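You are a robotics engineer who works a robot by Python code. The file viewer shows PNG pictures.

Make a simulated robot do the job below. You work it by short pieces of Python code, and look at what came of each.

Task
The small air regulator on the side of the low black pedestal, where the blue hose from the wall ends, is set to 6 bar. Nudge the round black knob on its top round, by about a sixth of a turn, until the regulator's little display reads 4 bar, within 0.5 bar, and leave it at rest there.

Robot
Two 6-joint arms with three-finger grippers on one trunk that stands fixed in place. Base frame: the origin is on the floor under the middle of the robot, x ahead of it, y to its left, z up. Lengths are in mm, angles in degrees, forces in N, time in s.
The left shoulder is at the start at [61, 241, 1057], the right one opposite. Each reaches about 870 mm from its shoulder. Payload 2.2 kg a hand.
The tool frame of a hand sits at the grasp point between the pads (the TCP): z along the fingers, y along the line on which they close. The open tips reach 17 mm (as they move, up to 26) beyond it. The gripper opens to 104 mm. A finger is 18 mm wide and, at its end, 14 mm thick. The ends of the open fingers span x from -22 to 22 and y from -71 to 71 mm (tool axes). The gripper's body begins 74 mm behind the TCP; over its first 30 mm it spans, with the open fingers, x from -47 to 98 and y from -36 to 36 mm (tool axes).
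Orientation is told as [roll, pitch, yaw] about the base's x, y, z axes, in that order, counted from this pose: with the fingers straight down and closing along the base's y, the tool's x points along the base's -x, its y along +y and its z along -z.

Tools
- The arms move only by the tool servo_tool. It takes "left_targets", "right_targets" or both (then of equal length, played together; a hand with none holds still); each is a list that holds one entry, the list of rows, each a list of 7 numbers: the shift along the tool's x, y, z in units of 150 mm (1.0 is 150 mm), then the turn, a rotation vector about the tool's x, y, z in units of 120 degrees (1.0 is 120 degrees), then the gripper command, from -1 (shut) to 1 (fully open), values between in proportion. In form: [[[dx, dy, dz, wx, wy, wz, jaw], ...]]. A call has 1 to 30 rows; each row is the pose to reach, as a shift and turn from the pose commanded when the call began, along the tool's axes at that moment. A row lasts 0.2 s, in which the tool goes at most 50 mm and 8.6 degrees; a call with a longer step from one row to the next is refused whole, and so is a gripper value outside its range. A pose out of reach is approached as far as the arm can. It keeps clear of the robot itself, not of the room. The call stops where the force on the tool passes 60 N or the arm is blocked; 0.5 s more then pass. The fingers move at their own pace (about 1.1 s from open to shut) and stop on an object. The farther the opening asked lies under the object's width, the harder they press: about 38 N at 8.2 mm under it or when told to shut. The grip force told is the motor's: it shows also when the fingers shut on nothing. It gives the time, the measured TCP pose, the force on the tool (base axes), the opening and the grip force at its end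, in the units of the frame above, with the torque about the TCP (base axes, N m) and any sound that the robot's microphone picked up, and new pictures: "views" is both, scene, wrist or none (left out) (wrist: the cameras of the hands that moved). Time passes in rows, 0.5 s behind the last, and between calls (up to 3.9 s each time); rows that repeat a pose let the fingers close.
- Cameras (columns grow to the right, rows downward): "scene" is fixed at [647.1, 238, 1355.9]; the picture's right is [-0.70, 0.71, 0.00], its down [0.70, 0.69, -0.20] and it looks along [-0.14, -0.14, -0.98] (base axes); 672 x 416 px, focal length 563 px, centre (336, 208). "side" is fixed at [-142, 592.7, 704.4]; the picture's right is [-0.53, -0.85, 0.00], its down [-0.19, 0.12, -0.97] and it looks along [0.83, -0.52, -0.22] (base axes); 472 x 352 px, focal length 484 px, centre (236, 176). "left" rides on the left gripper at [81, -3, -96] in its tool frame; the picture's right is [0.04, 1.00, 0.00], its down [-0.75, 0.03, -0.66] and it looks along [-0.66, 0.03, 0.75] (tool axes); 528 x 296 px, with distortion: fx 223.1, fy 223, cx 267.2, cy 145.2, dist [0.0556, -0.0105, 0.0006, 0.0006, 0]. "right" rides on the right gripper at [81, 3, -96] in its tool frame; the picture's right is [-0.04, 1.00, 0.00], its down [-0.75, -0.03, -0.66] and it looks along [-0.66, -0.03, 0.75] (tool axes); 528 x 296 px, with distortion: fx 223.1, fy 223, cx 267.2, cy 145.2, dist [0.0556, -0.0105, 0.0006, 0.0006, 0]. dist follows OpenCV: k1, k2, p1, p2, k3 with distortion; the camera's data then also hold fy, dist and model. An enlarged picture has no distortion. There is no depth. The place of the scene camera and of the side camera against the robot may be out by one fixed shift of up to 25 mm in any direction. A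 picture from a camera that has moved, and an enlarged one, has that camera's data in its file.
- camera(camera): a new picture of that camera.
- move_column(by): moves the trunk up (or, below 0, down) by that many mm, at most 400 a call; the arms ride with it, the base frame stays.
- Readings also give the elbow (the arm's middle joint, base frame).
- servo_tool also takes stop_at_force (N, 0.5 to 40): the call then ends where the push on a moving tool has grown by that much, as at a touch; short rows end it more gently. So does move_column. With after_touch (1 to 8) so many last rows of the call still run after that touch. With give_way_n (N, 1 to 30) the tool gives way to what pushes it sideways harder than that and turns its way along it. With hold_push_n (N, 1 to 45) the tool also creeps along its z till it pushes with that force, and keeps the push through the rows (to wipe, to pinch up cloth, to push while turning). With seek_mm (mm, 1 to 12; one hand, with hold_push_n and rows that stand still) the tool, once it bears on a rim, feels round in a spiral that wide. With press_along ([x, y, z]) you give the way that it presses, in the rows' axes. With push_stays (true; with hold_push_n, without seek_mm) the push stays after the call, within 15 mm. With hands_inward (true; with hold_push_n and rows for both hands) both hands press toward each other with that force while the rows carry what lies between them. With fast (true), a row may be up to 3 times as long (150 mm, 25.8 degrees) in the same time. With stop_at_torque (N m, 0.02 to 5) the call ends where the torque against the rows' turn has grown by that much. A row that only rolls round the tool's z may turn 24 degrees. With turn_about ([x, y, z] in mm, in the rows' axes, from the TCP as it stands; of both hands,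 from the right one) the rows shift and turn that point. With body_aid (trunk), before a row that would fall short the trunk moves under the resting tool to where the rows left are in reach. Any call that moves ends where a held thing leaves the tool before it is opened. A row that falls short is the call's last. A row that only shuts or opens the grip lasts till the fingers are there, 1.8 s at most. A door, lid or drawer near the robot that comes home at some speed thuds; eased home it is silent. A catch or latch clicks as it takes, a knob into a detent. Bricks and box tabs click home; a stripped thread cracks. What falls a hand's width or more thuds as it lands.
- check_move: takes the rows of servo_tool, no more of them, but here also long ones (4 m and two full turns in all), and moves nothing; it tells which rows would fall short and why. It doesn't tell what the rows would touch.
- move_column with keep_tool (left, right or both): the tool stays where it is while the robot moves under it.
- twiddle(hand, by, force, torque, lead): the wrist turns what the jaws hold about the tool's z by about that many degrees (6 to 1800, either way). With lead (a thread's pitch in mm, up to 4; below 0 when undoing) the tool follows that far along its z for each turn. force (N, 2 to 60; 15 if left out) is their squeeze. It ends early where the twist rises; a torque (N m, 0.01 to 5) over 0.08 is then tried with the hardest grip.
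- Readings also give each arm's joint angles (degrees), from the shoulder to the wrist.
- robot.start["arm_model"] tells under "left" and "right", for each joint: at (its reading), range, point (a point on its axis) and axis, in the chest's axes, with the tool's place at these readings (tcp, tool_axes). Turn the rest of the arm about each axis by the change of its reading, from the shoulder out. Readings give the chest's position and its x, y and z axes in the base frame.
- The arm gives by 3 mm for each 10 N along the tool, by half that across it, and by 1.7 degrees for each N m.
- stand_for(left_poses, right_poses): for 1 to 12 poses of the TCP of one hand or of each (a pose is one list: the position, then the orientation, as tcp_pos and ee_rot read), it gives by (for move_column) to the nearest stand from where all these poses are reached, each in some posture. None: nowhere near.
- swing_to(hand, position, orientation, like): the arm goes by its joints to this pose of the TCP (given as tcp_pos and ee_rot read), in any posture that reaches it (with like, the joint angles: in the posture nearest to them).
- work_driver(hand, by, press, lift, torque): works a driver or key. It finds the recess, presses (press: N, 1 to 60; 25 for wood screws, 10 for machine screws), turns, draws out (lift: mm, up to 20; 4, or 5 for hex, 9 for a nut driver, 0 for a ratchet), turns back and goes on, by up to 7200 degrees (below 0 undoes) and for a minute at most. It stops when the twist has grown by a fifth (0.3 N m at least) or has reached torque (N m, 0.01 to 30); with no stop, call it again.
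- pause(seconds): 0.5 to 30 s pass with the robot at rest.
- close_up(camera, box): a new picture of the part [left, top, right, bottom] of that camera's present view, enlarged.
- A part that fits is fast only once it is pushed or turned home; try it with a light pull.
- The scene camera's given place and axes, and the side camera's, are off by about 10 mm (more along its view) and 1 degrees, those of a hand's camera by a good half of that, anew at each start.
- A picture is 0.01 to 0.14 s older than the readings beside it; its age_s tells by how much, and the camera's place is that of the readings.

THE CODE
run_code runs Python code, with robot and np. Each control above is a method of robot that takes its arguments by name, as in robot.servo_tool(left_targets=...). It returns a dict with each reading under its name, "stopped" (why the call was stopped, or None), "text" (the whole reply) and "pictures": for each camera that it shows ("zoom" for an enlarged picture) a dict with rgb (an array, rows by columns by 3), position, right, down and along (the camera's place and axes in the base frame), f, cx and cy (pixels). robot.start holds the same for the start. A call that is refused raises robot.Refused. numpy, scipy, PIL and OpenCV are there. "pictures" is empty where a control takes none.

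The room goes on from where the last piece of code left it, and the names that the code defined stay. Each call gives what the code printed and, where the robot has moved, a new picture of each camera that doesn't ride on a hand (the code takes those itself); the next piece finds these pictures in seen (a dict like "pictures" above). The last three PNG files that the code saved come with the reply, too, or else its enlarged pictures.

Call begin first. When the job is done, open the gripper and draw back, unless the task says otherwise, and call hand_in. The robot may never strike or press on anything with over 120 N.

Request:
begin()

```text
The code runs in /workdir/runs/start0.
t: 0.0
left_tcp_pos: [371.5, 422.0, 676.5]
left_ee_rot: [0.0, 0.0, 0.1]
left_ft_force: [0.6, -0.1, -0.8]
left_ft_torque: [0.0, 0.01, -0.04]
left_gripper_width: 104.2
left_gripper_force: 0.0
left_joint angles: [3.2, 53.4, 0.0, 117.5, 54.3, -100.5, 22.2]
left_elbow: [68.2, 516.4, 849.9]
right_tcp_pos: [628.2, -240.3, 723.6]
right_ee_rot: [0.1, 0.1, 0.0]
right_ft_force: [-0.1, 0.4, 0.3]
right_ft_torque: [-0.03, 0.01, 0.01]
right_gripper_width: 104.0
right_gripper_force: 0.1
right_joint angles: [54.3, 0.0, 0.0, 68.7, 0.0, -113.9, 0.0]
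right_elbow: [325.1, -242.6, 837.6]
trunk travel left (down, up): [-252.0, 490.0]
chest position: [42.7, -0.2, 1060.4]
chest axes: [[0.9872, 0.0, -0.1597], [0.0, 1.0, -0.0001], [0.1597, 0.0001, 0.9872]]
at 0 s; pictures: scene, side
```

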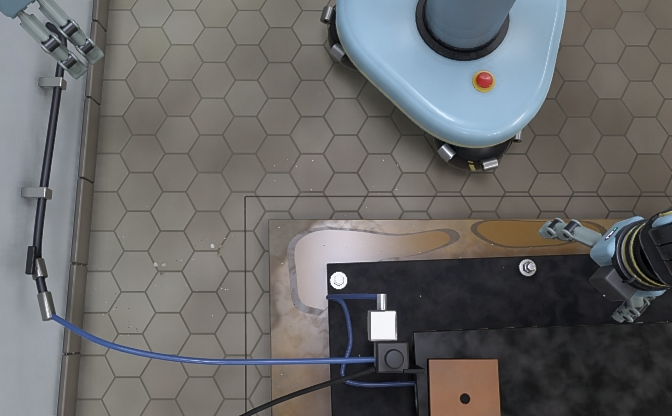

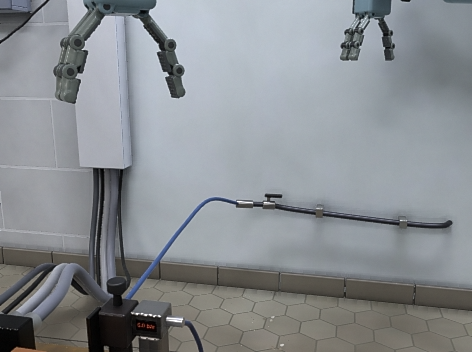

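```python
from PIL import Image
def sv(p,n,s=1):
    im=Image.fromarray(np.asarray(p['rgb']).astype(np.uint8))
    if s!=1: im=im.resize((int(im.width*s),int(im.height*s)),Image.LANCZOS)
    im.save(n)
print(robot.start.keys())
for k,v in robot.start['pictures'].items():
    print(k,{a:b for a,b in v.items() if a!='rgb'})
print(robot.start['arm_model'])
z1=robot.close_up(camera='scene',box=[330,280,450,400]); print(z1['text'])
z2=robot.close_up(camera='side',box=[70,260,210,352]); print(z2['text'])
l=robot.camera(camera='left'); print(l['text'])
sv(z1['pictures']['zoom'],'a.png');sv(z2['pictures']['zoom'],'b.png');sv(l['pictures']['left'],'c.png',2)
for z in (z1,z2,l):
  for k,v in z['pictures'].items():
    print(k,v['rgb'].shape,{a:b for a,b in v.items() if a!='rgb'})
```

```text
dict_keys(['stopped', 'text', 't', 'left_tcp_pos', 'left_ee_rot', 'left_ft_force', 'left_ft_torque', 'left_gripper_width', 'left_gripper_force', 'left_joint angles', 'left_elbow', 'right_tcp_pos', 'right_ee_rot', 'right_ft_force', 'right_ft_torque', 'right_gripper_width', 'right_gripper_force', 'right_joint angles', 'right_elbow', 'trunk travel left (down, up)', 'chest position', 'chest axes', 'pictures', 'arm_model'])
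scene {'position': array([ 647.1,  238. , 1355.9]), 'right': array([-0.7031,  0.7111,  0.    ]), 'down': array([ 0.6965,  0.6887, -0.2016]), 'along': array([-0.1433, -0.1417, -0.9795]), 'f': 563.4, 'cx': 336.0, 'cy': 208.0, 'age_s': 0.049}
right {'position': array([ 547.4, -237.5,  821. ]), 'right': array([ 0.041 ,  0.9992, -0.0013]), 'down': array([ 0.7539, -0.0301,  0.6563]), 'along': array([ 0.6557, -0.0279, -0.7545]), 'f': 223.1, 'cx': 267.2, 'cy': 145.2, 'fy': 223.0, 'dist': array([ 0.0556, -0.0105,  0.0006,  0.0006,  0.    ]), 'model': 'radial', 'age_s': 0.05}
left {'position': array([290.5, 417.6, 773.6]), 'right': array([-4.140e-02,  9.992e-01, -6.000e-04]), 'down': array([0.7528, 0.0316, 0.6574]), 'along': array([ 0.6569,  0.0267, -0.7535]), 'f': 223.1, 'cx': 267.2, 'cy': 145.2, 'fy': 223.0, 'dist': array([ 0.0556, -0.0105,  0.0006,  0.0006,  0.    ]), 'model': 'radial', 'age_s': 0.039}
side {'position': array([-142. ,  592.7,  704.4]), 'right': array([-0.5298, -0.8481,  0.    ]), 'down': array([-0.1904,  0.1189, -0.9745]), 'along': array([ 0.8265, -0.5162, -0.2245]), 'f': 483.6, 'cx': 236.0, 'cy': 176.0, 'age_s': 0.043}
{'left': {'at': [3.17, 53.4, 0.0, 117.53, 54.28, -100.45, 22.18], 'range': [[-66.0, 170.0], [-23.0, 147.0], [0.0, 0.0], [2.0, 144.0], [-164.0, 164.0], [-115.0, 115.0], [-172.0, 172.0]], 'point': [[19.5, 170.1, 0.2], [19.5, 241.0, 0.2], [22.9, 323.7, -61.0], [61.3, 516.6, -202.3], [164.4, 500.7, -184.7], [351.8, 420.7, -114.8], [360.6, 420.7, -169.1]], 'axis': [[0.0, -1.0, -0.0001], [0.9984, 0.0, 0.0557], [0.0, 0.0, 0.0], [0.0447, -0.596, -0.8017], [-0.87, 0.3711, -0.3245], [-0.3725, -0.9261, -0.0604], [-0.1597, -0.0002, 0.9872]], 'slides': [False, False, False, False, False, False, False], 'tcp': [385.7, 420.7, -324.2], 'tool_axes': [[-0.9872, -0.0001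, -0.1597], [-0.0002, 1.0, 0.0002], [0.1597, 0.0002, -0.9872]]}, 'right': {'at': [54.32, 0.0, 0.0, 68.69, 0.0, -113.85, 0.0], 'range': [[-66.0, 170.0], [-23.0, 147.0], [0.0, 0.0], [2.0, 144.0], [-164.0, 164.0], [-115.0, 115.0], [-172.0, 172.0]], 'point': [[19.5, -170.4, 0.2], [19.5, -241.3, 0.2], [103.2, -241.3, -59.9], [316.1, -241.3, -175.2], [417.7, -241.3, -145.4], [598.3, -241.3, -28.0], [607.0, -241.3, -82.3]], 'axis': [[0.0, -1.0, -0.0001], [-0.5829, 0.0001, -0.8125], [0.0, 0.0, 0.0], [0.0, -1.0, -0.0001], [0.8384, -0.0001, 0.5451], [0.0, -1.0, -0.0001], [0.1595, 0.0001, -0.9872]], 'slides': [False, False, False, False, False, False, False], 'tcp': [632.1, -241.3, -237.4], 'tool_axes': [[-0.9872, 0.0, -0.1595], [0.0, 1.0, 0.0001], [0.1595, 0.0001, -0.9872]]}}
3.47 times; it has an f, cx and cy of its own
3.37 times; it has an f, cx and cy of its own
taken
zoom (416, 672, 3) {'position': array([ 647.1,  238. , 1355.9]), 'right': array([-0.7031,  0.7111,  0.    ]), 'down': array([ 0.6965,  0.6887, -0.2016]), 'along': array([-0.1433, -0.1417, -0.9795]), 'f': 1953.0, 'cx': 148.8, 'cy': -249.6, 'age_s': 0.049}
zoom (352, 472, 3) {'position': array([-142. ,  592.7,  704.4]), 'right': array([-0.5298, -0.8481,  0.    ]), 'down': array([-0.1904,  0.1189, -0.9745]), 'along': array([ 0.8265, -0.5162, -0.2245]), 'f': 1630.3, 'cx': 559.7, 'cy': -241.4, 'age_s': 0.043}
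left (296, 528, 3) {'position': array([290.5, 417.6, 773.6]), 'right': array([-4.140e-02,  9.992e-01, -6.000e-04]), 'down': array([0.7528, 0.0316, 0.6574]), 'along': array([ 0.6569,  0.0267, -0.7535]), 'f': 223.1, 'cx': 267.2, 'cy': 145.2, 'fy': 223.0, 'dist': array([ 0.0556, -0.0105,  0.0006,  0.0006,  0.    ]), 'model': 'radial', 'age_s': 0.039}
at 0 s; pictures: a.png, b.png, c.png
```

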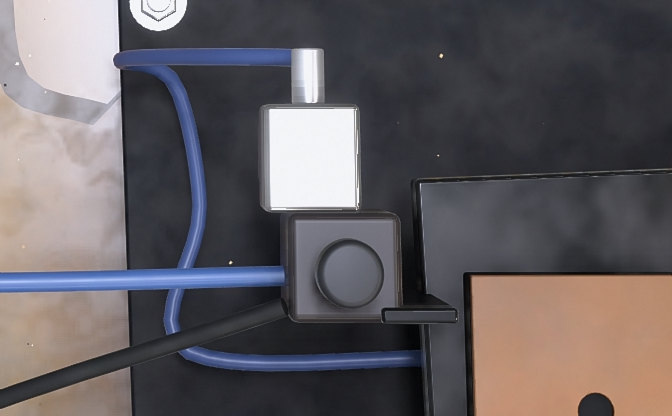

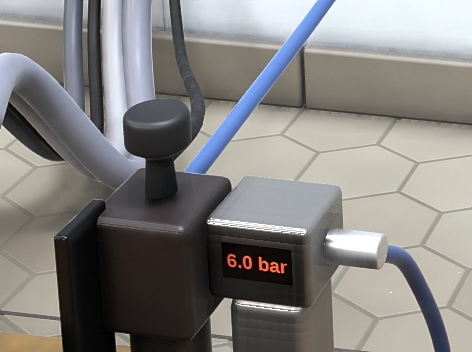

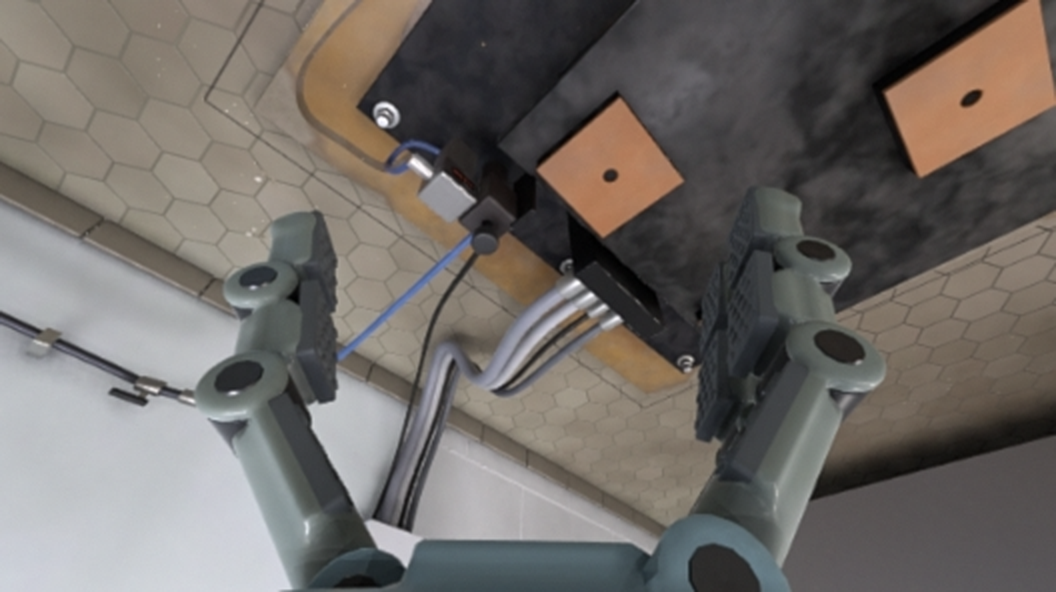

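```python
import cv2
def ray(p,u,v):
    if 'dist' in p:
        K=np.array([[p['f'],0,p['cx']],[0,p['fy'],p['cy']],[0,0,1]])
        x,y=cv2.undistortPoints(np.array([[[u,v]]],float),K,np.array(p['dist']))[0,0]
    else:
        x,y=(u-p['cx'])/p['f'],(v-p['cy'])/p['f']
    d=p['along']+x*p['right']+y*p['down']
    return np.array(p['position']),d/np.linalg.norm(d)
def tri(rs):
    A=np.zeros((3,3));b=np.zeros(3)
    for o,d in rs:
        M=np.eye(3)-np.outer(d,d);A+=M;b+=M@o
    x=np.linalg.solve(A,b)
    return x,[float(np.linalg.norm(np.cross(x-o,d))) for o,d in rs]
def proj(p,X):
    d=np.array(X)-p['position'];x,y=d@p['right']/(d@p['along']),d@p['down']/(d@p['along'])
    if 'dist' in p:
        k1,k2,p1,p2,k3=p['dist'];r2=x*x+y*y;s=1+k1*r2+k2*r2*r2
        x,y=x*s+2*p1*x*y+p2*(r2+2*x*x),y*s+p1*(r2+2*y*y)+2*p2*x*y
    return p['cx']+p['f']*x,p['cy']+p.get('fy',p['f'])*y
Z1=z1['pictures']['zoom'];Z2=z2['pictures']['zoom'];L=l['pictures']['left']
rs=[ray(Z1,353,274),ray(Z2,157,112),ray(L,242.5,121)]
print(tri(rs),tri(rs[:2]),tri(rs[1:]),tri([rs[0],rs[2]]))
K,_=tri(rs)
print('dia',64/1953*((K-Z1['position'])@Z1['along']),67/1630*((K-Z2['position'])@Z2['along']))
z3=robot.close_up(camera='left',box=[190,55,290,145]);sv(z3['pictures']['zoom'],'a.png',2)
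for yaw in (-90,-45,0,45,90):
    print(yaw,robot.stand_for(left_poses=[[*K,0,0,yaw],[K[0],K[1],K[2]+100,0,0,yaw]])['text'])
```

```text
(array([612.08676183, 361.59332565, 335.88061738]), [9.418260872181254, 8.972550174253506, 14.437700053130703]) (array([618.63947939, 356.11496267, 341.78417749]), [3.192769823030795, 3.1927698230307273]) (array([579.54619199, 372.80409321, 361.62410398]), [1.3380052857514142, 1.3380052857514726]) (array([618.09722862, 362.70554381, 304.82893116]), [5.625451945134761, 5.625451945134554])
dia 32.331410812005736 33.92265800523052
-90 by: -200.0
-45 by: -200.0
0 by: -200.0
45 by: -200.0
90 by: -200.0
at 0 s; pictures: scene, side, a.png
```

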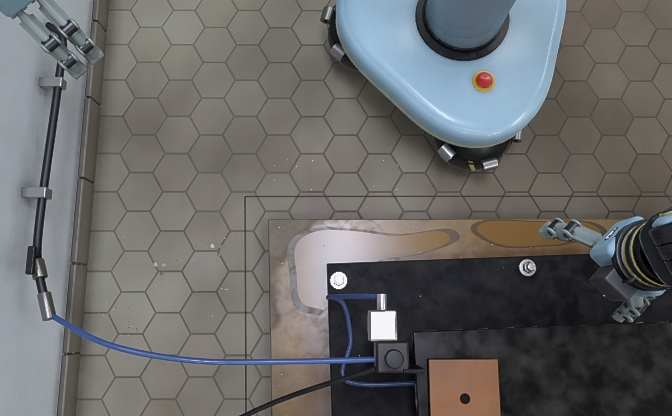

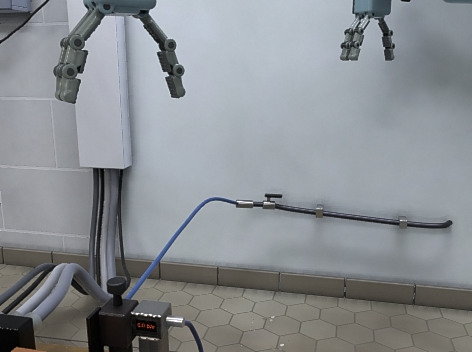

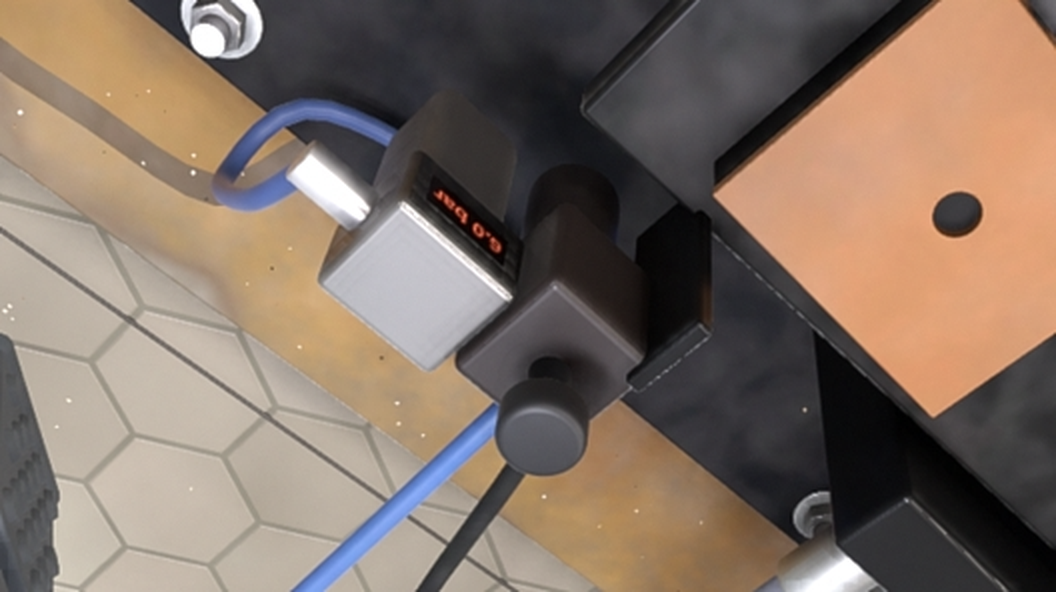

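```python
r=robot.move_column(by=-220,keep_tool='both');print(r['text'])
```

```text
t: 0.8
left_tcp_pos: [371.3, 421.1, 677.2]
left_ee_rot: [0.0, 0.0, 0.1]
left_ft_force: [0.3, -0.1, 0.4]
left_ft_torque: [0.01, 0.03, 0.0]
left_gripper_width: 104.2
left_gripper_force: 0.1
left_joint angles: [3.4, 54.5, 0.0, 118.1, 55.4, -100.3, 22.9]
left_elbow: [68.2, 519.5, 849.3]
right_tcp_pos: [628.6, -240.5, 723.9]
right_ee_rot: [0.1, 0.1, 0.0]
right_ft_force: [-0.3, 0.0, -0.4]
right_ft_torque: [-0.01, 0.0, -0.05]
right_gripper_width: 104.0
right_gripper_force: 0.1
right_joint angles: [54.7, 0.0, 0.0, 69.2, 0.0, -114.5, 0.0]
right_elbow: [326.6, -242.7, 833.7]
right hand out of reach, approached as far as the arm can: row 1
trunk travel left (down, up): [-247.0, 495.0]
chest position: [43.7, 0.8, 1054.6]
chest axes: [[0.9866, 0.0, -0.1633], [0.0, 1.0, -0.0001], [0.1633, 0.0001, 0.9866]]
at 1 s; pictures: scene, side
```

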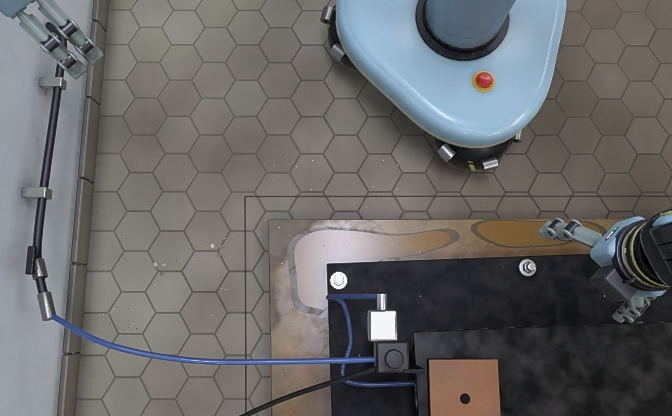

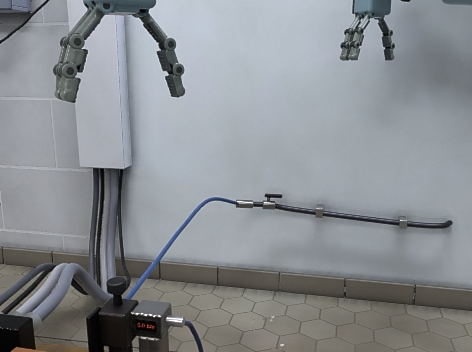

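```python
r=robot.move_column(by=-110);print(r['text'])
c=robot.camera(camera='right');sv(c['pictures']['right'],'a.png',2)
c=robot.camera(camera='left');sv(c['pictures']['left'],'b.png',2)
```

```text
t: 2.8
left_tcp_pos: [370.6, 420.3, 568.7]
left_ee_rot: [0.1, 0.1, 0.1]
left_ft_force: [-0.2, -0.7, -0.5]
left_ft_torque: [-0.03, -0.03, 0.02]
left_gripper_width: 104.2
left_gripper_force: 0.1
left_joint angles: [0.5, 66.9, 0.0, 123.3, 62.2, -88.8, 30.4]
left_elbow: [84.9, 556.7, 802.7]
right_tcp_pos: [617.2, -241.1, 553.4]
right_ee_rot: [0.0, 5.9, 0.0]
right_ft_force: [0.5, -0.5, 0.0]
right_ft_torque: [0.02, -0.01, 0.01]
right_gripper_width: 104.0
right_gripper_force: 0.0
right_joint angles: [54.8, 0.0, 0.0, 70.8, 0.0, -115.1, 0.0]
right_elbow: [328.8, -241.0, 689.7]
trunk travel left (down, up): [-137.0, 605.0]
chest position: [74.4, -0.6, 946.2]
chest axes: [[0.9589, 0.0, -0.2837], [0.0, 1.0, -0.0002], [0.2837, 0.0002, 0.9589]]
the right hand was carried 12.0 mm aside
at 3 s; pictures: scene, side, a.png, b.png
```

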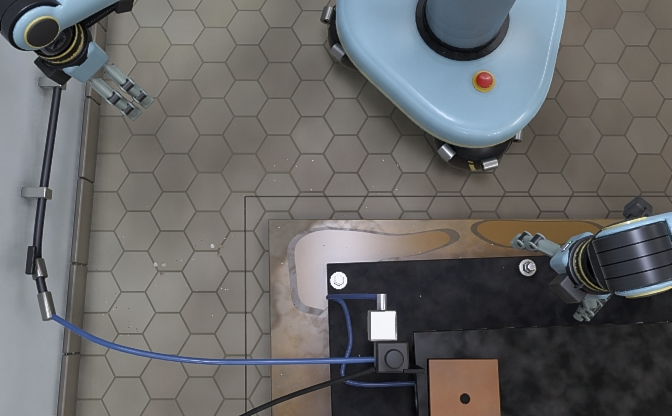

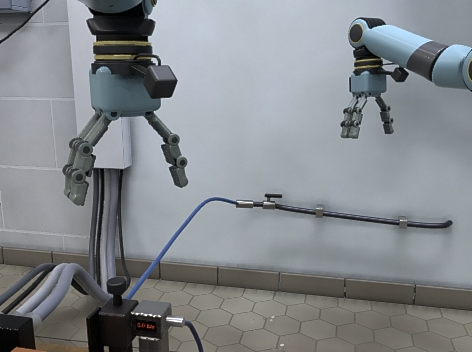

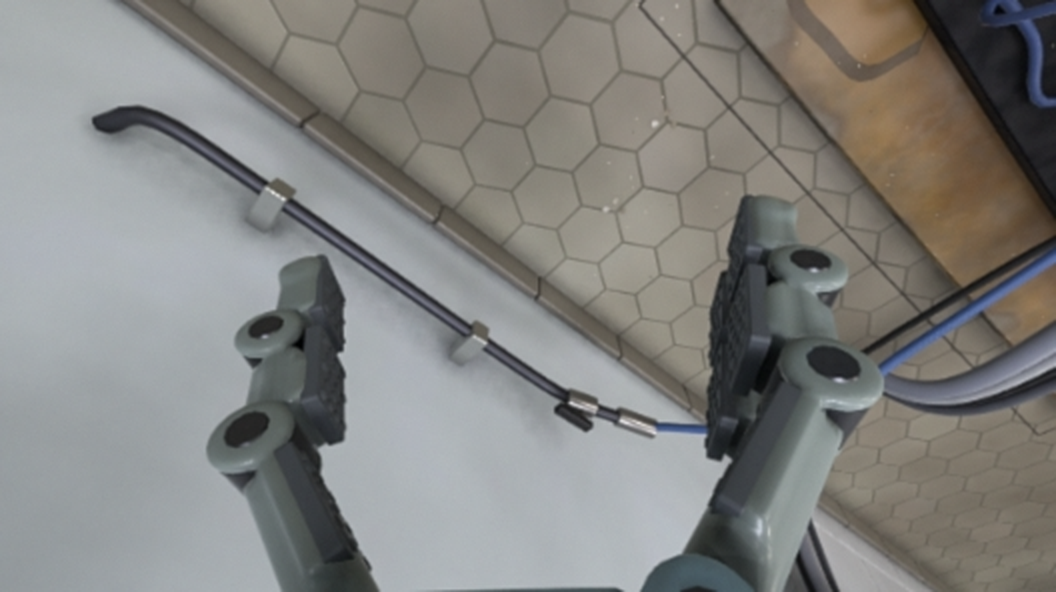

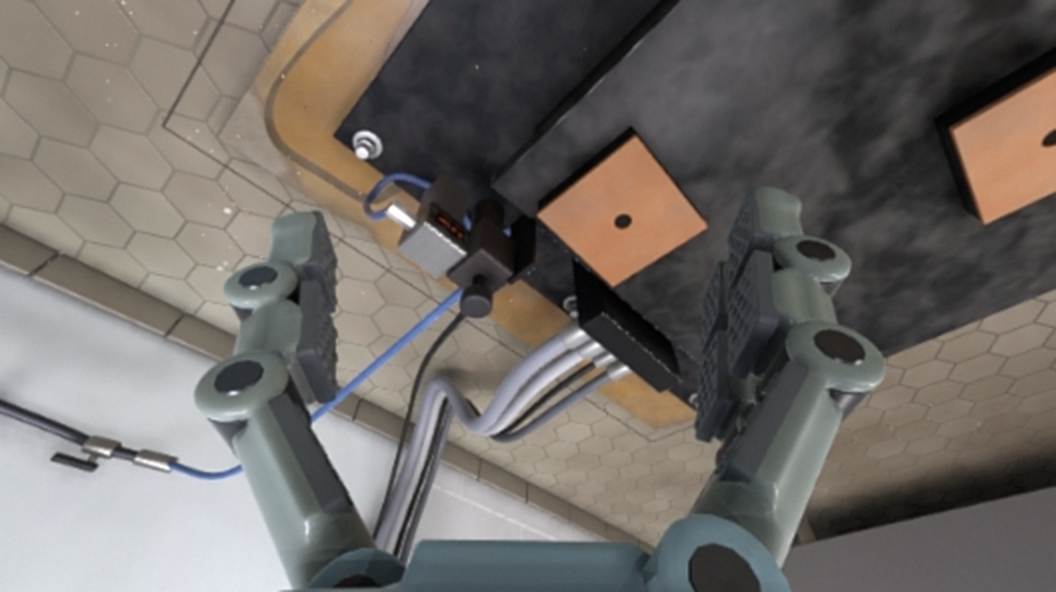

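```python
from scipy.spatial.transform import Rotation as Rot
R0=np.diag([-1.,1,-1])
def Rm(rpy): return Rot.from_euler('xyz',rpy,degrees=True).as_matrix()@R0
r=robot.move_column(by=-105,keep_tool='left');print(r['text'])
```

```text
t: 3.9
left_tcp_pos: [372.0, 422.2, 566.5]
left_ee_rot: [0.1, 0.1, 0.1]
left_ft_force: [-0.9, -0.6, -0.3]
left_ft_torque: [0.0, 0.0, 0.02]
left_gripper_width: 104.2
left_gripper_force: 0.0
left_joint angles: [-4.3, 82.1, 0.0, 126.1, 70.4, -76.7, 36.9]
left_elbow: [110.4, 581.2, 860.6]
left hand out of reach, approached as far as the arm can: row 1
right_tcp_pos: [616.6, -242.1, 524.1]
right_ee_rot: [0.1, 6.9, -0.1]
right_ft_force: [0.2, 0.3, -0.5]
right_ft_torque: [0.02, 0.01, -0.01]
right_gripper_width: 104.0
right_gripper_force: 0.1
right_joint angles: [55.1, 0.0, 0.0, 71.5, 0.0, -115.3, 0.0]
right_elbow: [331.8, -243.2, 662.4]
trunk travel left (down, up): [-117.0, 625.0]
chest position: [80.4, -0.3, 924.6]
chest axes: [[0.9508, -0.0001, -0.3097], [0.0, 1.0, -0.0002], [0.3097, 0.0002, 0.9508]]
at 4 s; pictures: scene, side
```

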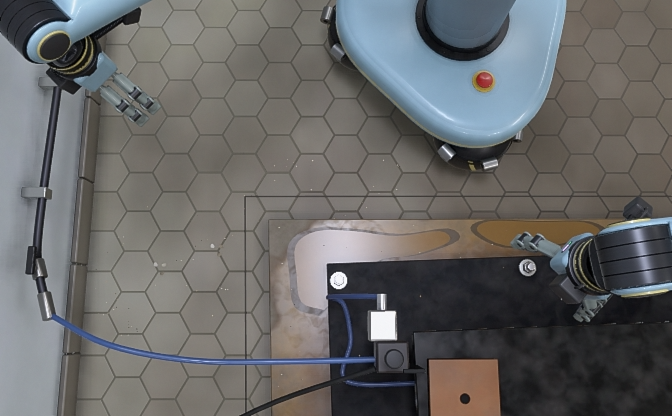

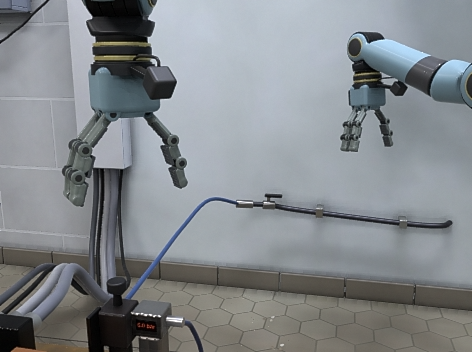

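```python
state={'r':r}
def pose(): 
    r=state['r'];return np.array(r['left_tcp_pos'],float),Rm(r['left_ee_rot'])
def rows_to(P,rpy,jaw,step=25,astep=6,hold=1):
    p,R=pose();Rt=Rm(rpy)
    d=R.T@(np.array(P,float)-p);w=Rot.from_matrix(R.T@Rt).as_rotvec(degrees=True)
    n=int(max(1,np.ceil(np.linalg.norm(d)/step),np.ceil(np.linalg.norm(w)/astep)))
    rows=[[*(d*i/n/150),*(w*i/n/120),jaw] for i in range(1,n+1)]
    rows+= [rows[-1]]*hold
    return [[float(x) for x in q] for q in rows]
def brief(r):
    print('\n'.join(x for x in r['text'].split('\n') if not x.startswith('right_') and not x.startswith('chest')))
def go(P,rpy,jaw,step=25,astep=6,hold=1,**kw):
    r=robot.servo_tool(left_targets=[rows_to(P,rpy,jaw,step,astep,hold)],**kw);state['r']=r;brief(r);return r
for P in ([560,380,520],[600,360,480],[600,360,440],[612,360,330]):
    print(P,robot.check_move(left_targets=[rows_to(P,[0,0,0],1)])['text'])
print(robot.stand_for(left_poses=[[612,360,325,0,0,0],[612,360,325,0,0,60],[612,360,325,0,0,-30],[612,360,440,0,0,0]])['text'])
```

```text
[560, 380, 520] every row is in reach
[600, 360, 480] every row is in reach
[600, 360, 440] every row is in reach
[612, 360, 330] every row is in reach
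by: -100.0
at 4 s; pictures: scene, side
```

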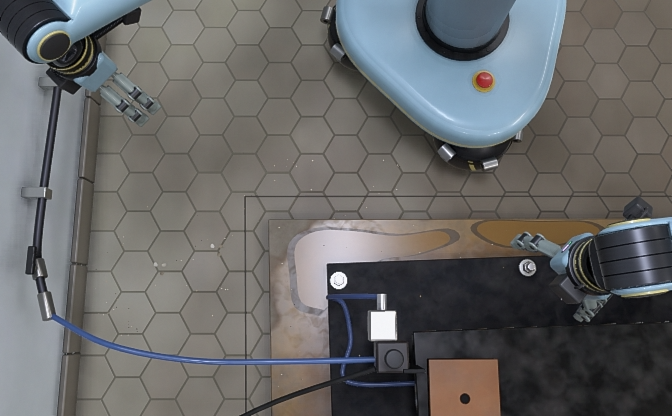

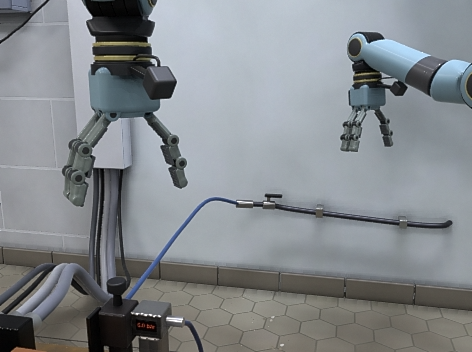

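```python
go([540,385,560],[0,0,0],1)
r=robot.move_column(by=-70);print(r['text']);state['r']=r
c1=robot.camera(camera='left')['pictures']['left'];sv(c1,'a.png',2)
u,v=proj(c1,K);print(u,v)
A=robot.close_up(camera='left',box=[int(u-55),int(v-45),int(u+55),int(v+25)])['pictures']['zoom'];sv(A,'b.png',2)
```

```text
t: 5.2
left_tcp_pos: [467.0, 399.9, 563.1]
left_ee_rot: [-0.1, -0.2, -0.1]
left_ft_force: [-0.4, -0.3, -0.8]
left_ft_torque: [-0.03, 0.01, 0.0]
left_gripper_width: 104.2
left_gripper_force: 0.1
left_joint angles: [27.6, 38.2, 0.0, 111.2, 42.7, -115.6, 14.3]
left_elbow: [173.6, 452.8, 659.5]
left hand out of reach, approached as far as the arm can: row 5 (row 5: joint 5 at its end (1 is at the shoulder); short by 25.0 mm and 0.0 degrees)
left joints allow a turn about the tool's z of: [180.0, -150.0]
trunk travel left (down, up): [-117.0, 625.0]
t: 6.6
left_tcp_pos: [466.9, 400.3, 492.6]
left_ee_rot: [-0.3, -0.5, 0.0]
left_ft_force: [-1.0, 0.6, -0.7]
left_ft_torque: [-0.02, -0.02, -0.02]
left_gripper_width: 104.2
left_gripper_force: 0.0
left_joint angles: [28.6, 43.4, 0.0, 115.8, 48.1, -112.4, 18.9]
left_elbow: [173.5, 480.4, 601.2]
right_tcp_pos: [599.9, -240.4, 404.6]
right_ee_rot: [0.0, 12.1, 0.0]
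right_ft_force: [0.1, 0.8, -0.7]
right_ft_torque: [0.03, 0.01, 0.01]
right_gripper_width: 104.0
right_gripper_force: 0.1
right_joint angles: [55.3, 0.0, 0.0, 71.6, 0.0, -115.2, 0.0]
right_elbow: [327.6, -242.0, 571.1]
trunk travel left (down, up): [-47.0, 695.0]
chest position: [105.2, 0.8, 856.0]
chest axes: [[0.9147, 0.0, -0.4042], [0.0, 1.0, -0.0002], [0.4042, 0.0001, 0.9147]]
the right hand was carried 16.0 mm aside
238.84354677284568 145.7594907341633
at 7 s; pictures: scene, side, a.png, b.png
```

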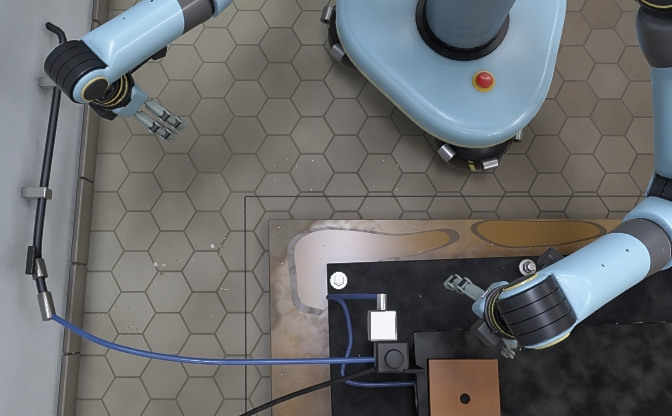

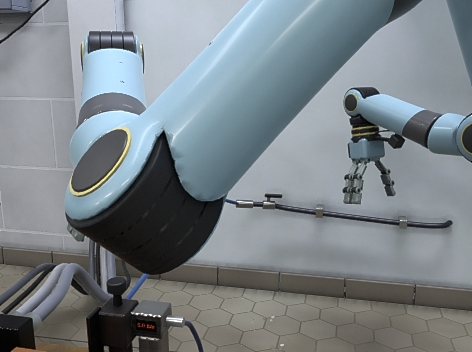

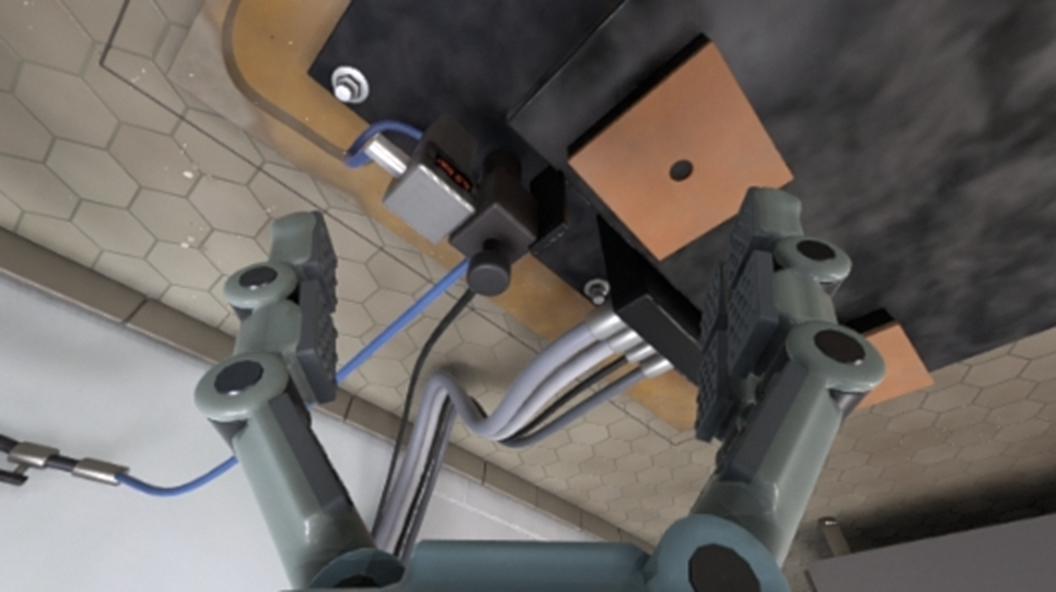

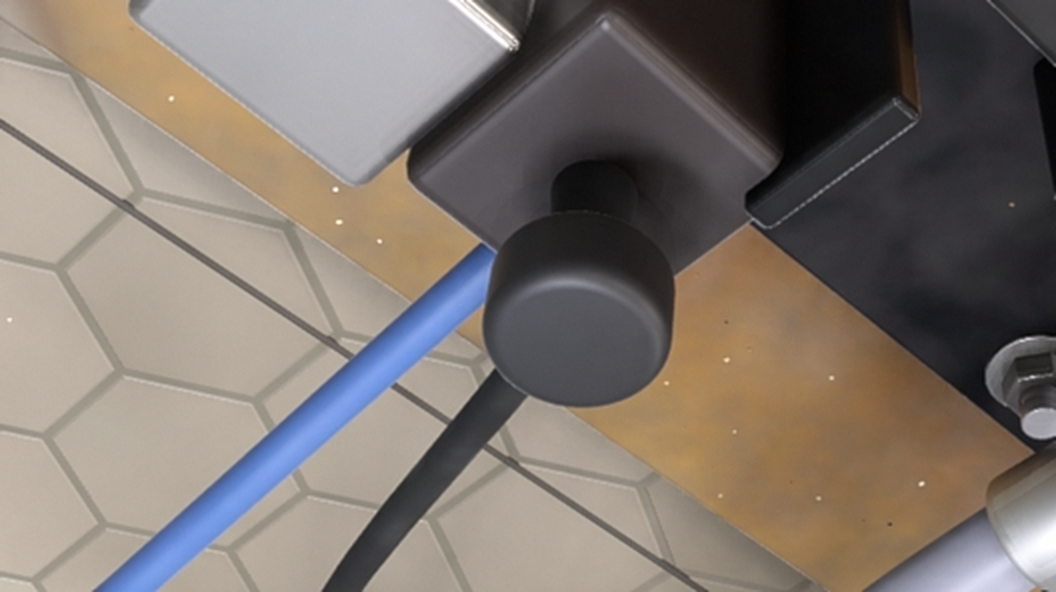

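```python
Z3=z3['pictures']['zoom']
rh=[ray(Z3,541/2,436/2),ray(A,577/2,343/2)]
print(tri(rh),tri(rh+rs[:2]))
for P in ([520,380,440],[560,370,420],[590,365,400],[600,365,380],[600,365,330]):
    print(P,robot.check_move(left_targets=[rows_to(P,[0,0,0],1)])['text'])
```

```text
(array([591.60277757, 371.42155037, 347.25593746]), [0.3536230054831132, 0.35362300548310477]) (array([610.9767553 , 363.39486496, 333.72468595]), [10.279404550232213, 8.293745453161243, 11.283256948154916, 11.693587845109246])
[520, 380, 440] every row is in reach
[560, 370, 420] every row is in reach
[590, 365, 400] every row is in reach
[600, 365, 380] every row is in reach
[600, 365, 330] every row is in reach
at 7 s; pictures: scene, side
```

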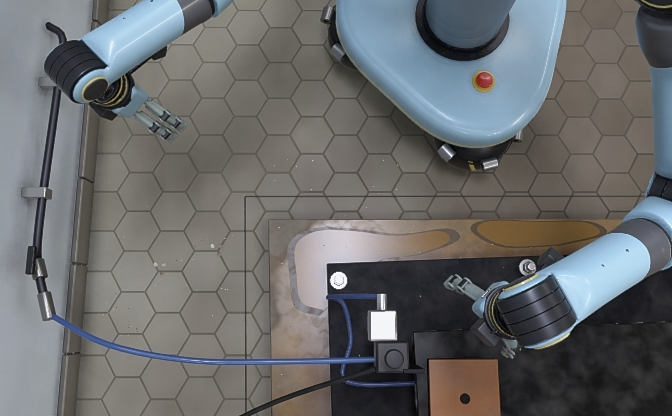

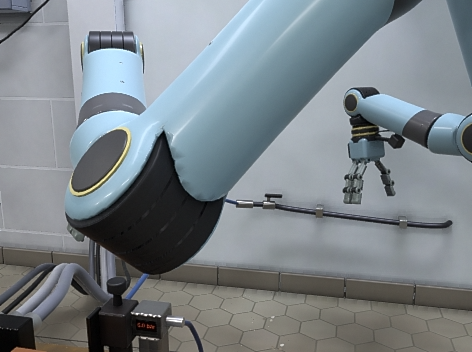

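```python
K=np.array([594,370,345.])
def look(n,K,w=60,h=45):
    c=robot.camera(camera='left')['pictures']['left'];sv(c,'a.png',2)
    u,v=proj(c,K);print('pred',u,v)
    z=robot.close_up(camera='left',box=[max(0,int(u-w)),max(0,int(v-h)),int(u+w),int(v+h)])['pictures']['zoom'];sv(z,n,2)
    return c,z
go([545,372,425],[0,0,0],1)
c2,B=look('b.png',K)
```

```text
t: 8.3
left_tcp_pos: [544.0, 371.0, 425.8]
left_ee_rot: [0.1, 0.4, 0.0]
left_ft_force: [0.4, 0.1, 0.8]
left_ft_torque: [-0.03, 0.0, 0.0]
left_gripper_width: 104.2
left_gripper_force: 0.1
left_joint angles: [39.6, 22.4, 0.0, 95.7, 23.0, -111.3, 2.2]
left_elbow: [239.9, 373.1, 552.0]
left joints allow a turn about the tool's z of: [170.0, -170.0]
trunk travel left (down, up): [-47.0, 695.0]
pred 264.75423263476625 128.75156340361366
at 8 s; pictures: scene, side, a.png, b.png
```

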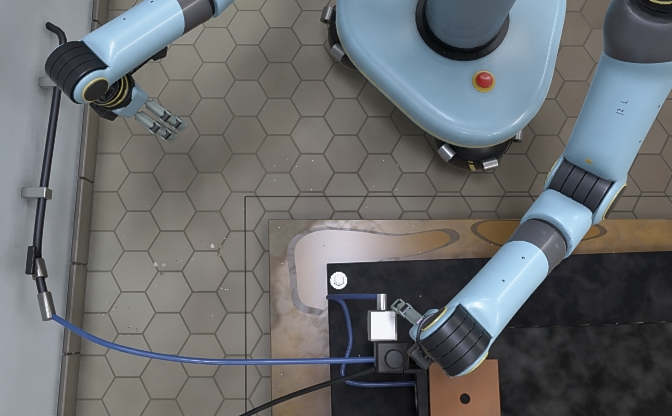

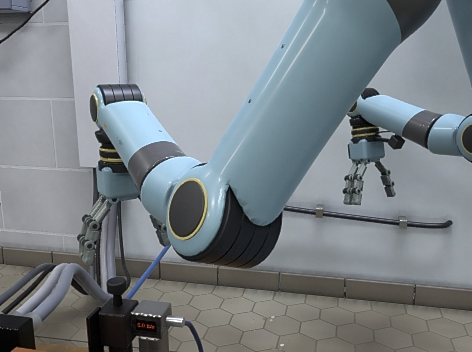

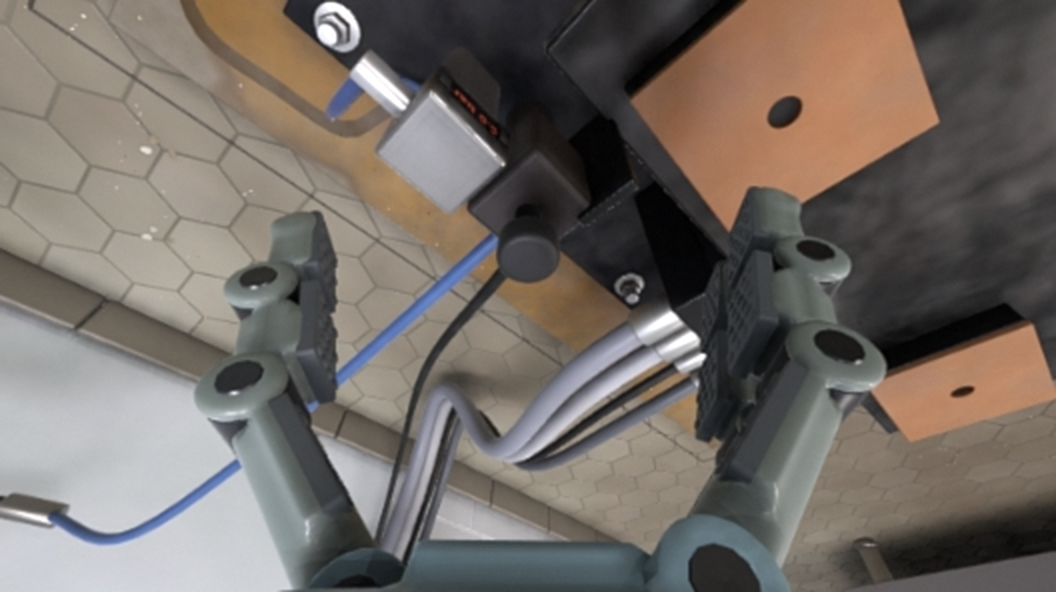

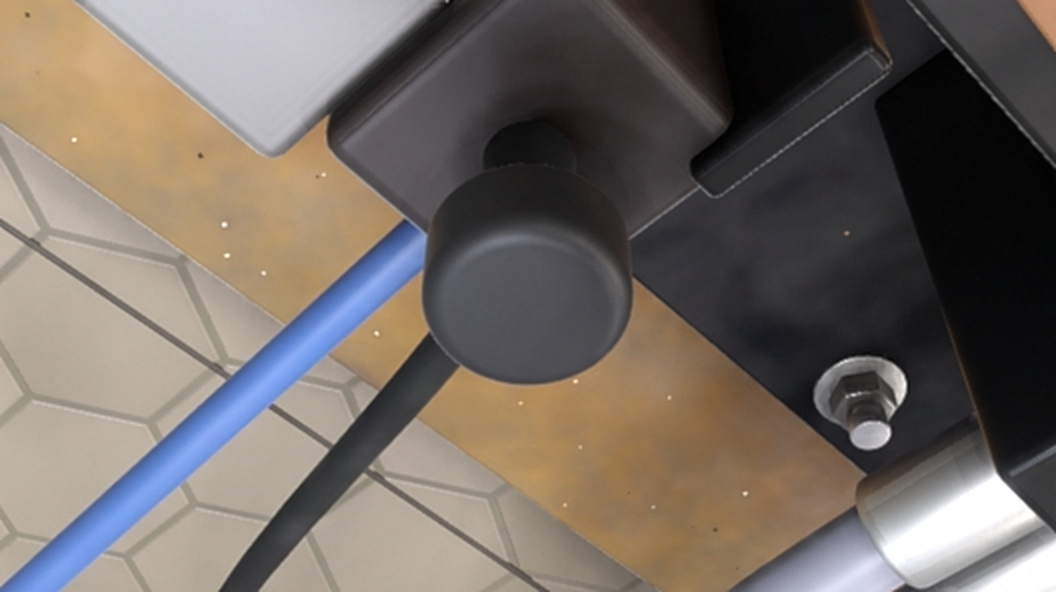

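```python
rh.append(ray(B,527/2,308/2));print(tri(rh))
print('dia',210/2/B['f']*((K-B['position'])@B['along']))
go([594,370,410],[0,0,0],1)
c3,C=look('b.png',K)
s=robot.close_up(camera='side',box=[50,200,250,352])['pictures']['zoom'];sv(s,'c.png',2)
```

```text
(array([601.73192967, 369.81353598, 335.02882452]), [1.3655851816677713, 0.24284830141967, 1.1298888110478638])
dia 31.252041315574886
t: 9.4
left_tcp_pos: [594.2, 372.1, 408.4]
left_ee_rot: [-0.1, -0.1, -0.1]
left_ft_force: [-0.2, -0.7, -0.2]
left_ft_torque: [0.0, -0.01, 0.01]
left_gripper_width: 104.2
left_gripper_force: 0.0
left_joint angles: [47.6, 18.2, 0.0, 82.2, 17.5, -106.2, -2.6]
left_elbow: [280.9, 347.8, 558.8]
left joints allow a turn about the tool's z of: [170.0, -170.0]
trunk travel left (down, up): [-47.0, 695.0]
pred 266.3840901555385 87.67567694507136
at 9 s; pictures: scene, side, a.png, b.png, c.png
```

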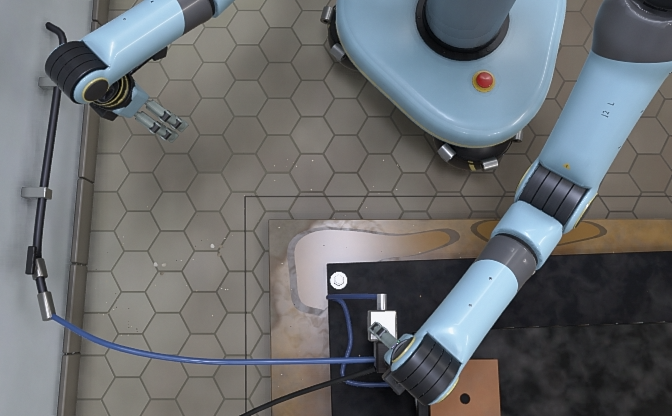

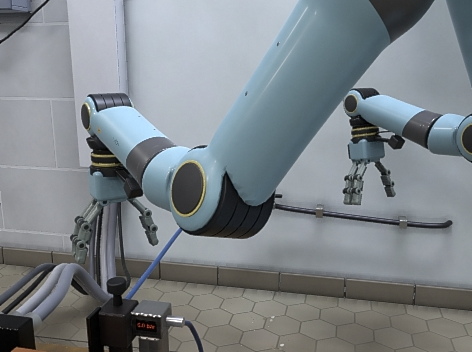

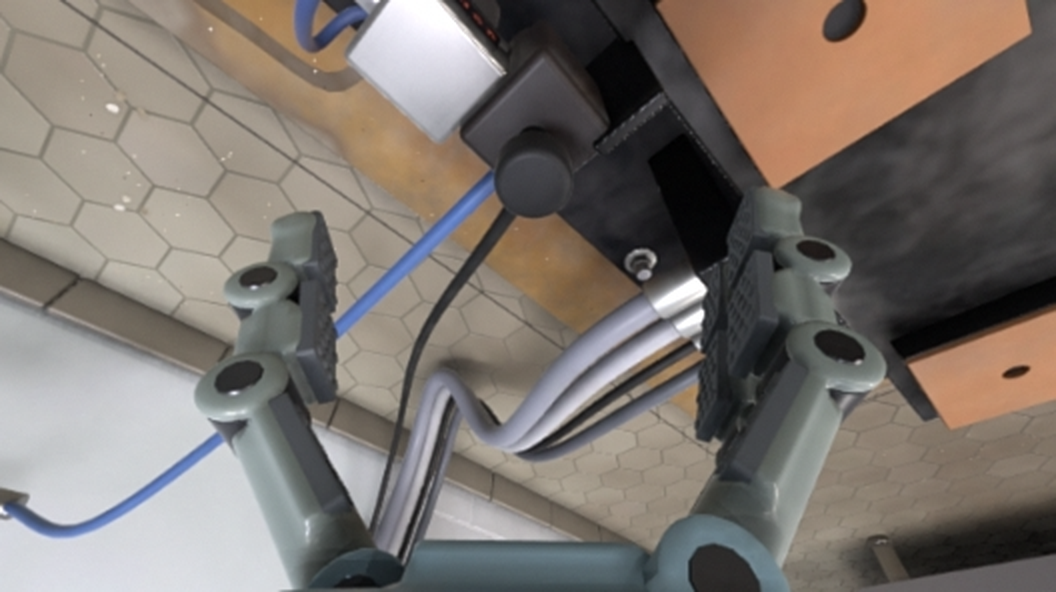

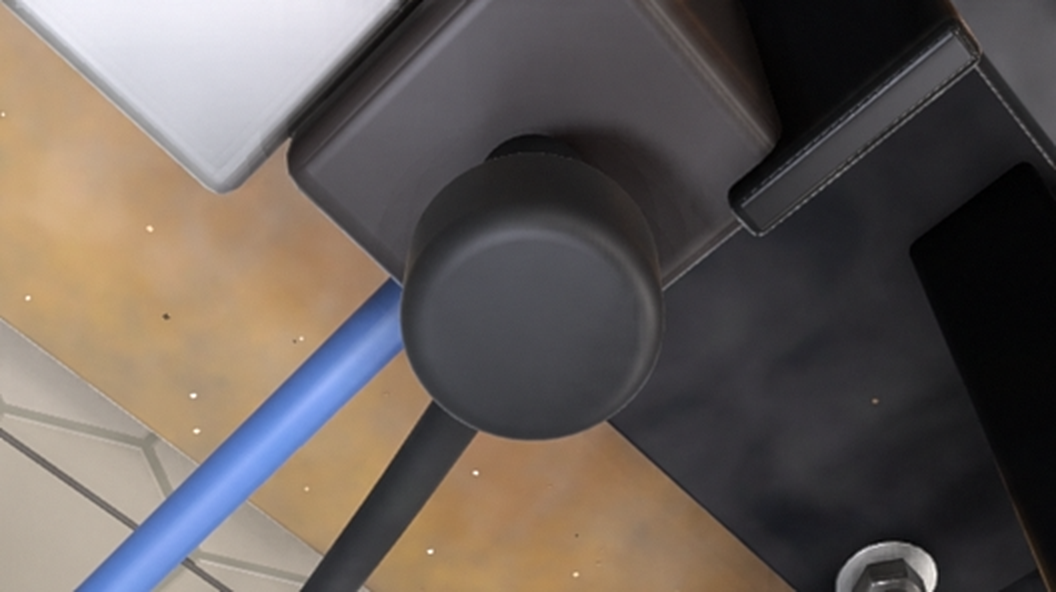

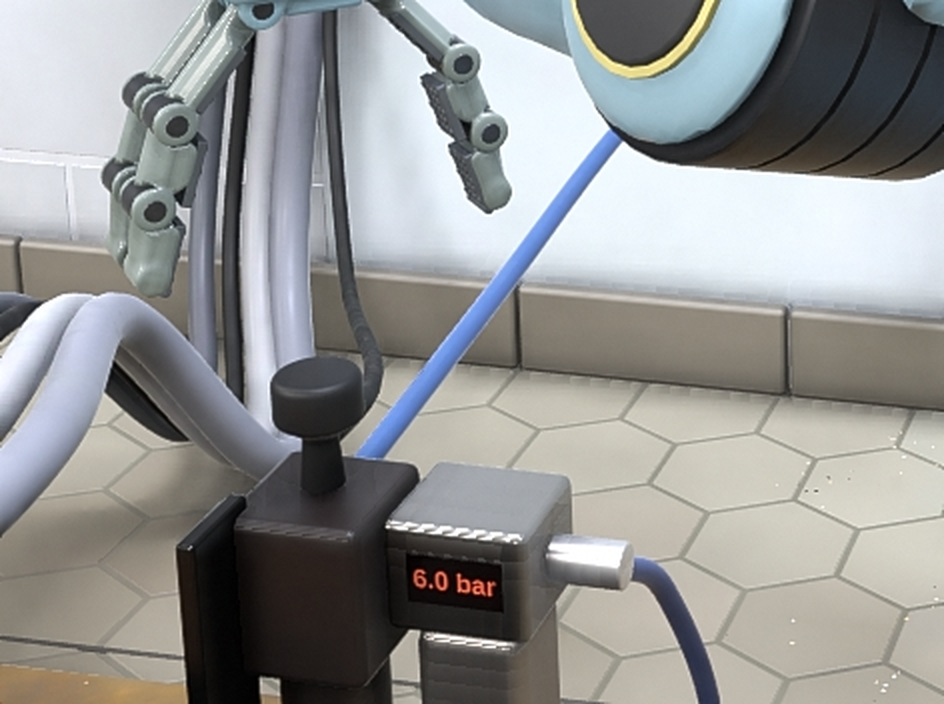

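```python
rh.append(ray(C,531/2,326/2));print(tri(rh),tri(rh[1:]))
K=tri(rh[1:])[0]
import copy
rC=copy.copy(state['r'])
go([600,370,400],[0,0,-60],0.2,hold=2); rD=state['r']
c4,D=look('b.png',K)
go([600,370,400],[0,0,60],0.2,hold=2); rE=state['r']
c5,E=look('c.png',K)
```

```text
(array([603.57833204, 369.83151443, 332.81961146]), [1.5051158305724117, 0.4043787851224797, 0.9933854707104811, 0.6287534683708229]) (array([603.51237341, 369.74676095, 333.77886962]), [0.34678301922636545, 0.542857429944003, 0.5891293877904195])
t: 12.0
left_tcp_pos: [599.9, 368.5, 399.8]
left_ee_rot: [0.0, 0.0, -59.9]
left_ft_force: [-0.1, 0.7, 0.1]
left_mean force: [0.23, 0.19, 0.13]
left_ft_torque: [0.0, -0.03, 0.04]
left_gripper_width: 61.9
left_gripper_force: 0.0
left_joint angles: [48.4, 17.3, 0.0, 79.6, 16.2, -104.5, -63.1]
left_elbow: [286.3, 347.1, 559.8]
left joints allow a turn about the tool's z of: [110.0, -230.0]
trunk travel left (down, up): [-47.0, 695.0]
pred 270.23614040192825 88.55450981010948
t: 16.4
left_tcp_pos: [600.3, 370.0, 400.2]
left_ee_rot: [0.0, 0.0, 60.0]
left_ft_force: [-0.2, -0.4, 0.0]
left_mean force: [0.04, -0.1, -0.3]
left_ft_torque: [-0.01, 0.0, 0.0]
left_gripper_width: 62.2
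left_gripper_force: 0.1
left_joint angles: [48.4, 17.5, 0.0, 79.5, 16.3, -104.5, 56.7]
left_elbow: [287.2, 344.6, 560.1]
left joints allow a turn about the tool's z of: [230.0, -110.0]
trunk travel left (down, up): [-47.0, 695.0]
pred 265.6319493608075 87.74885548844105
at 16 s; pictures: scene, side, b.png, a.png, c.png
```

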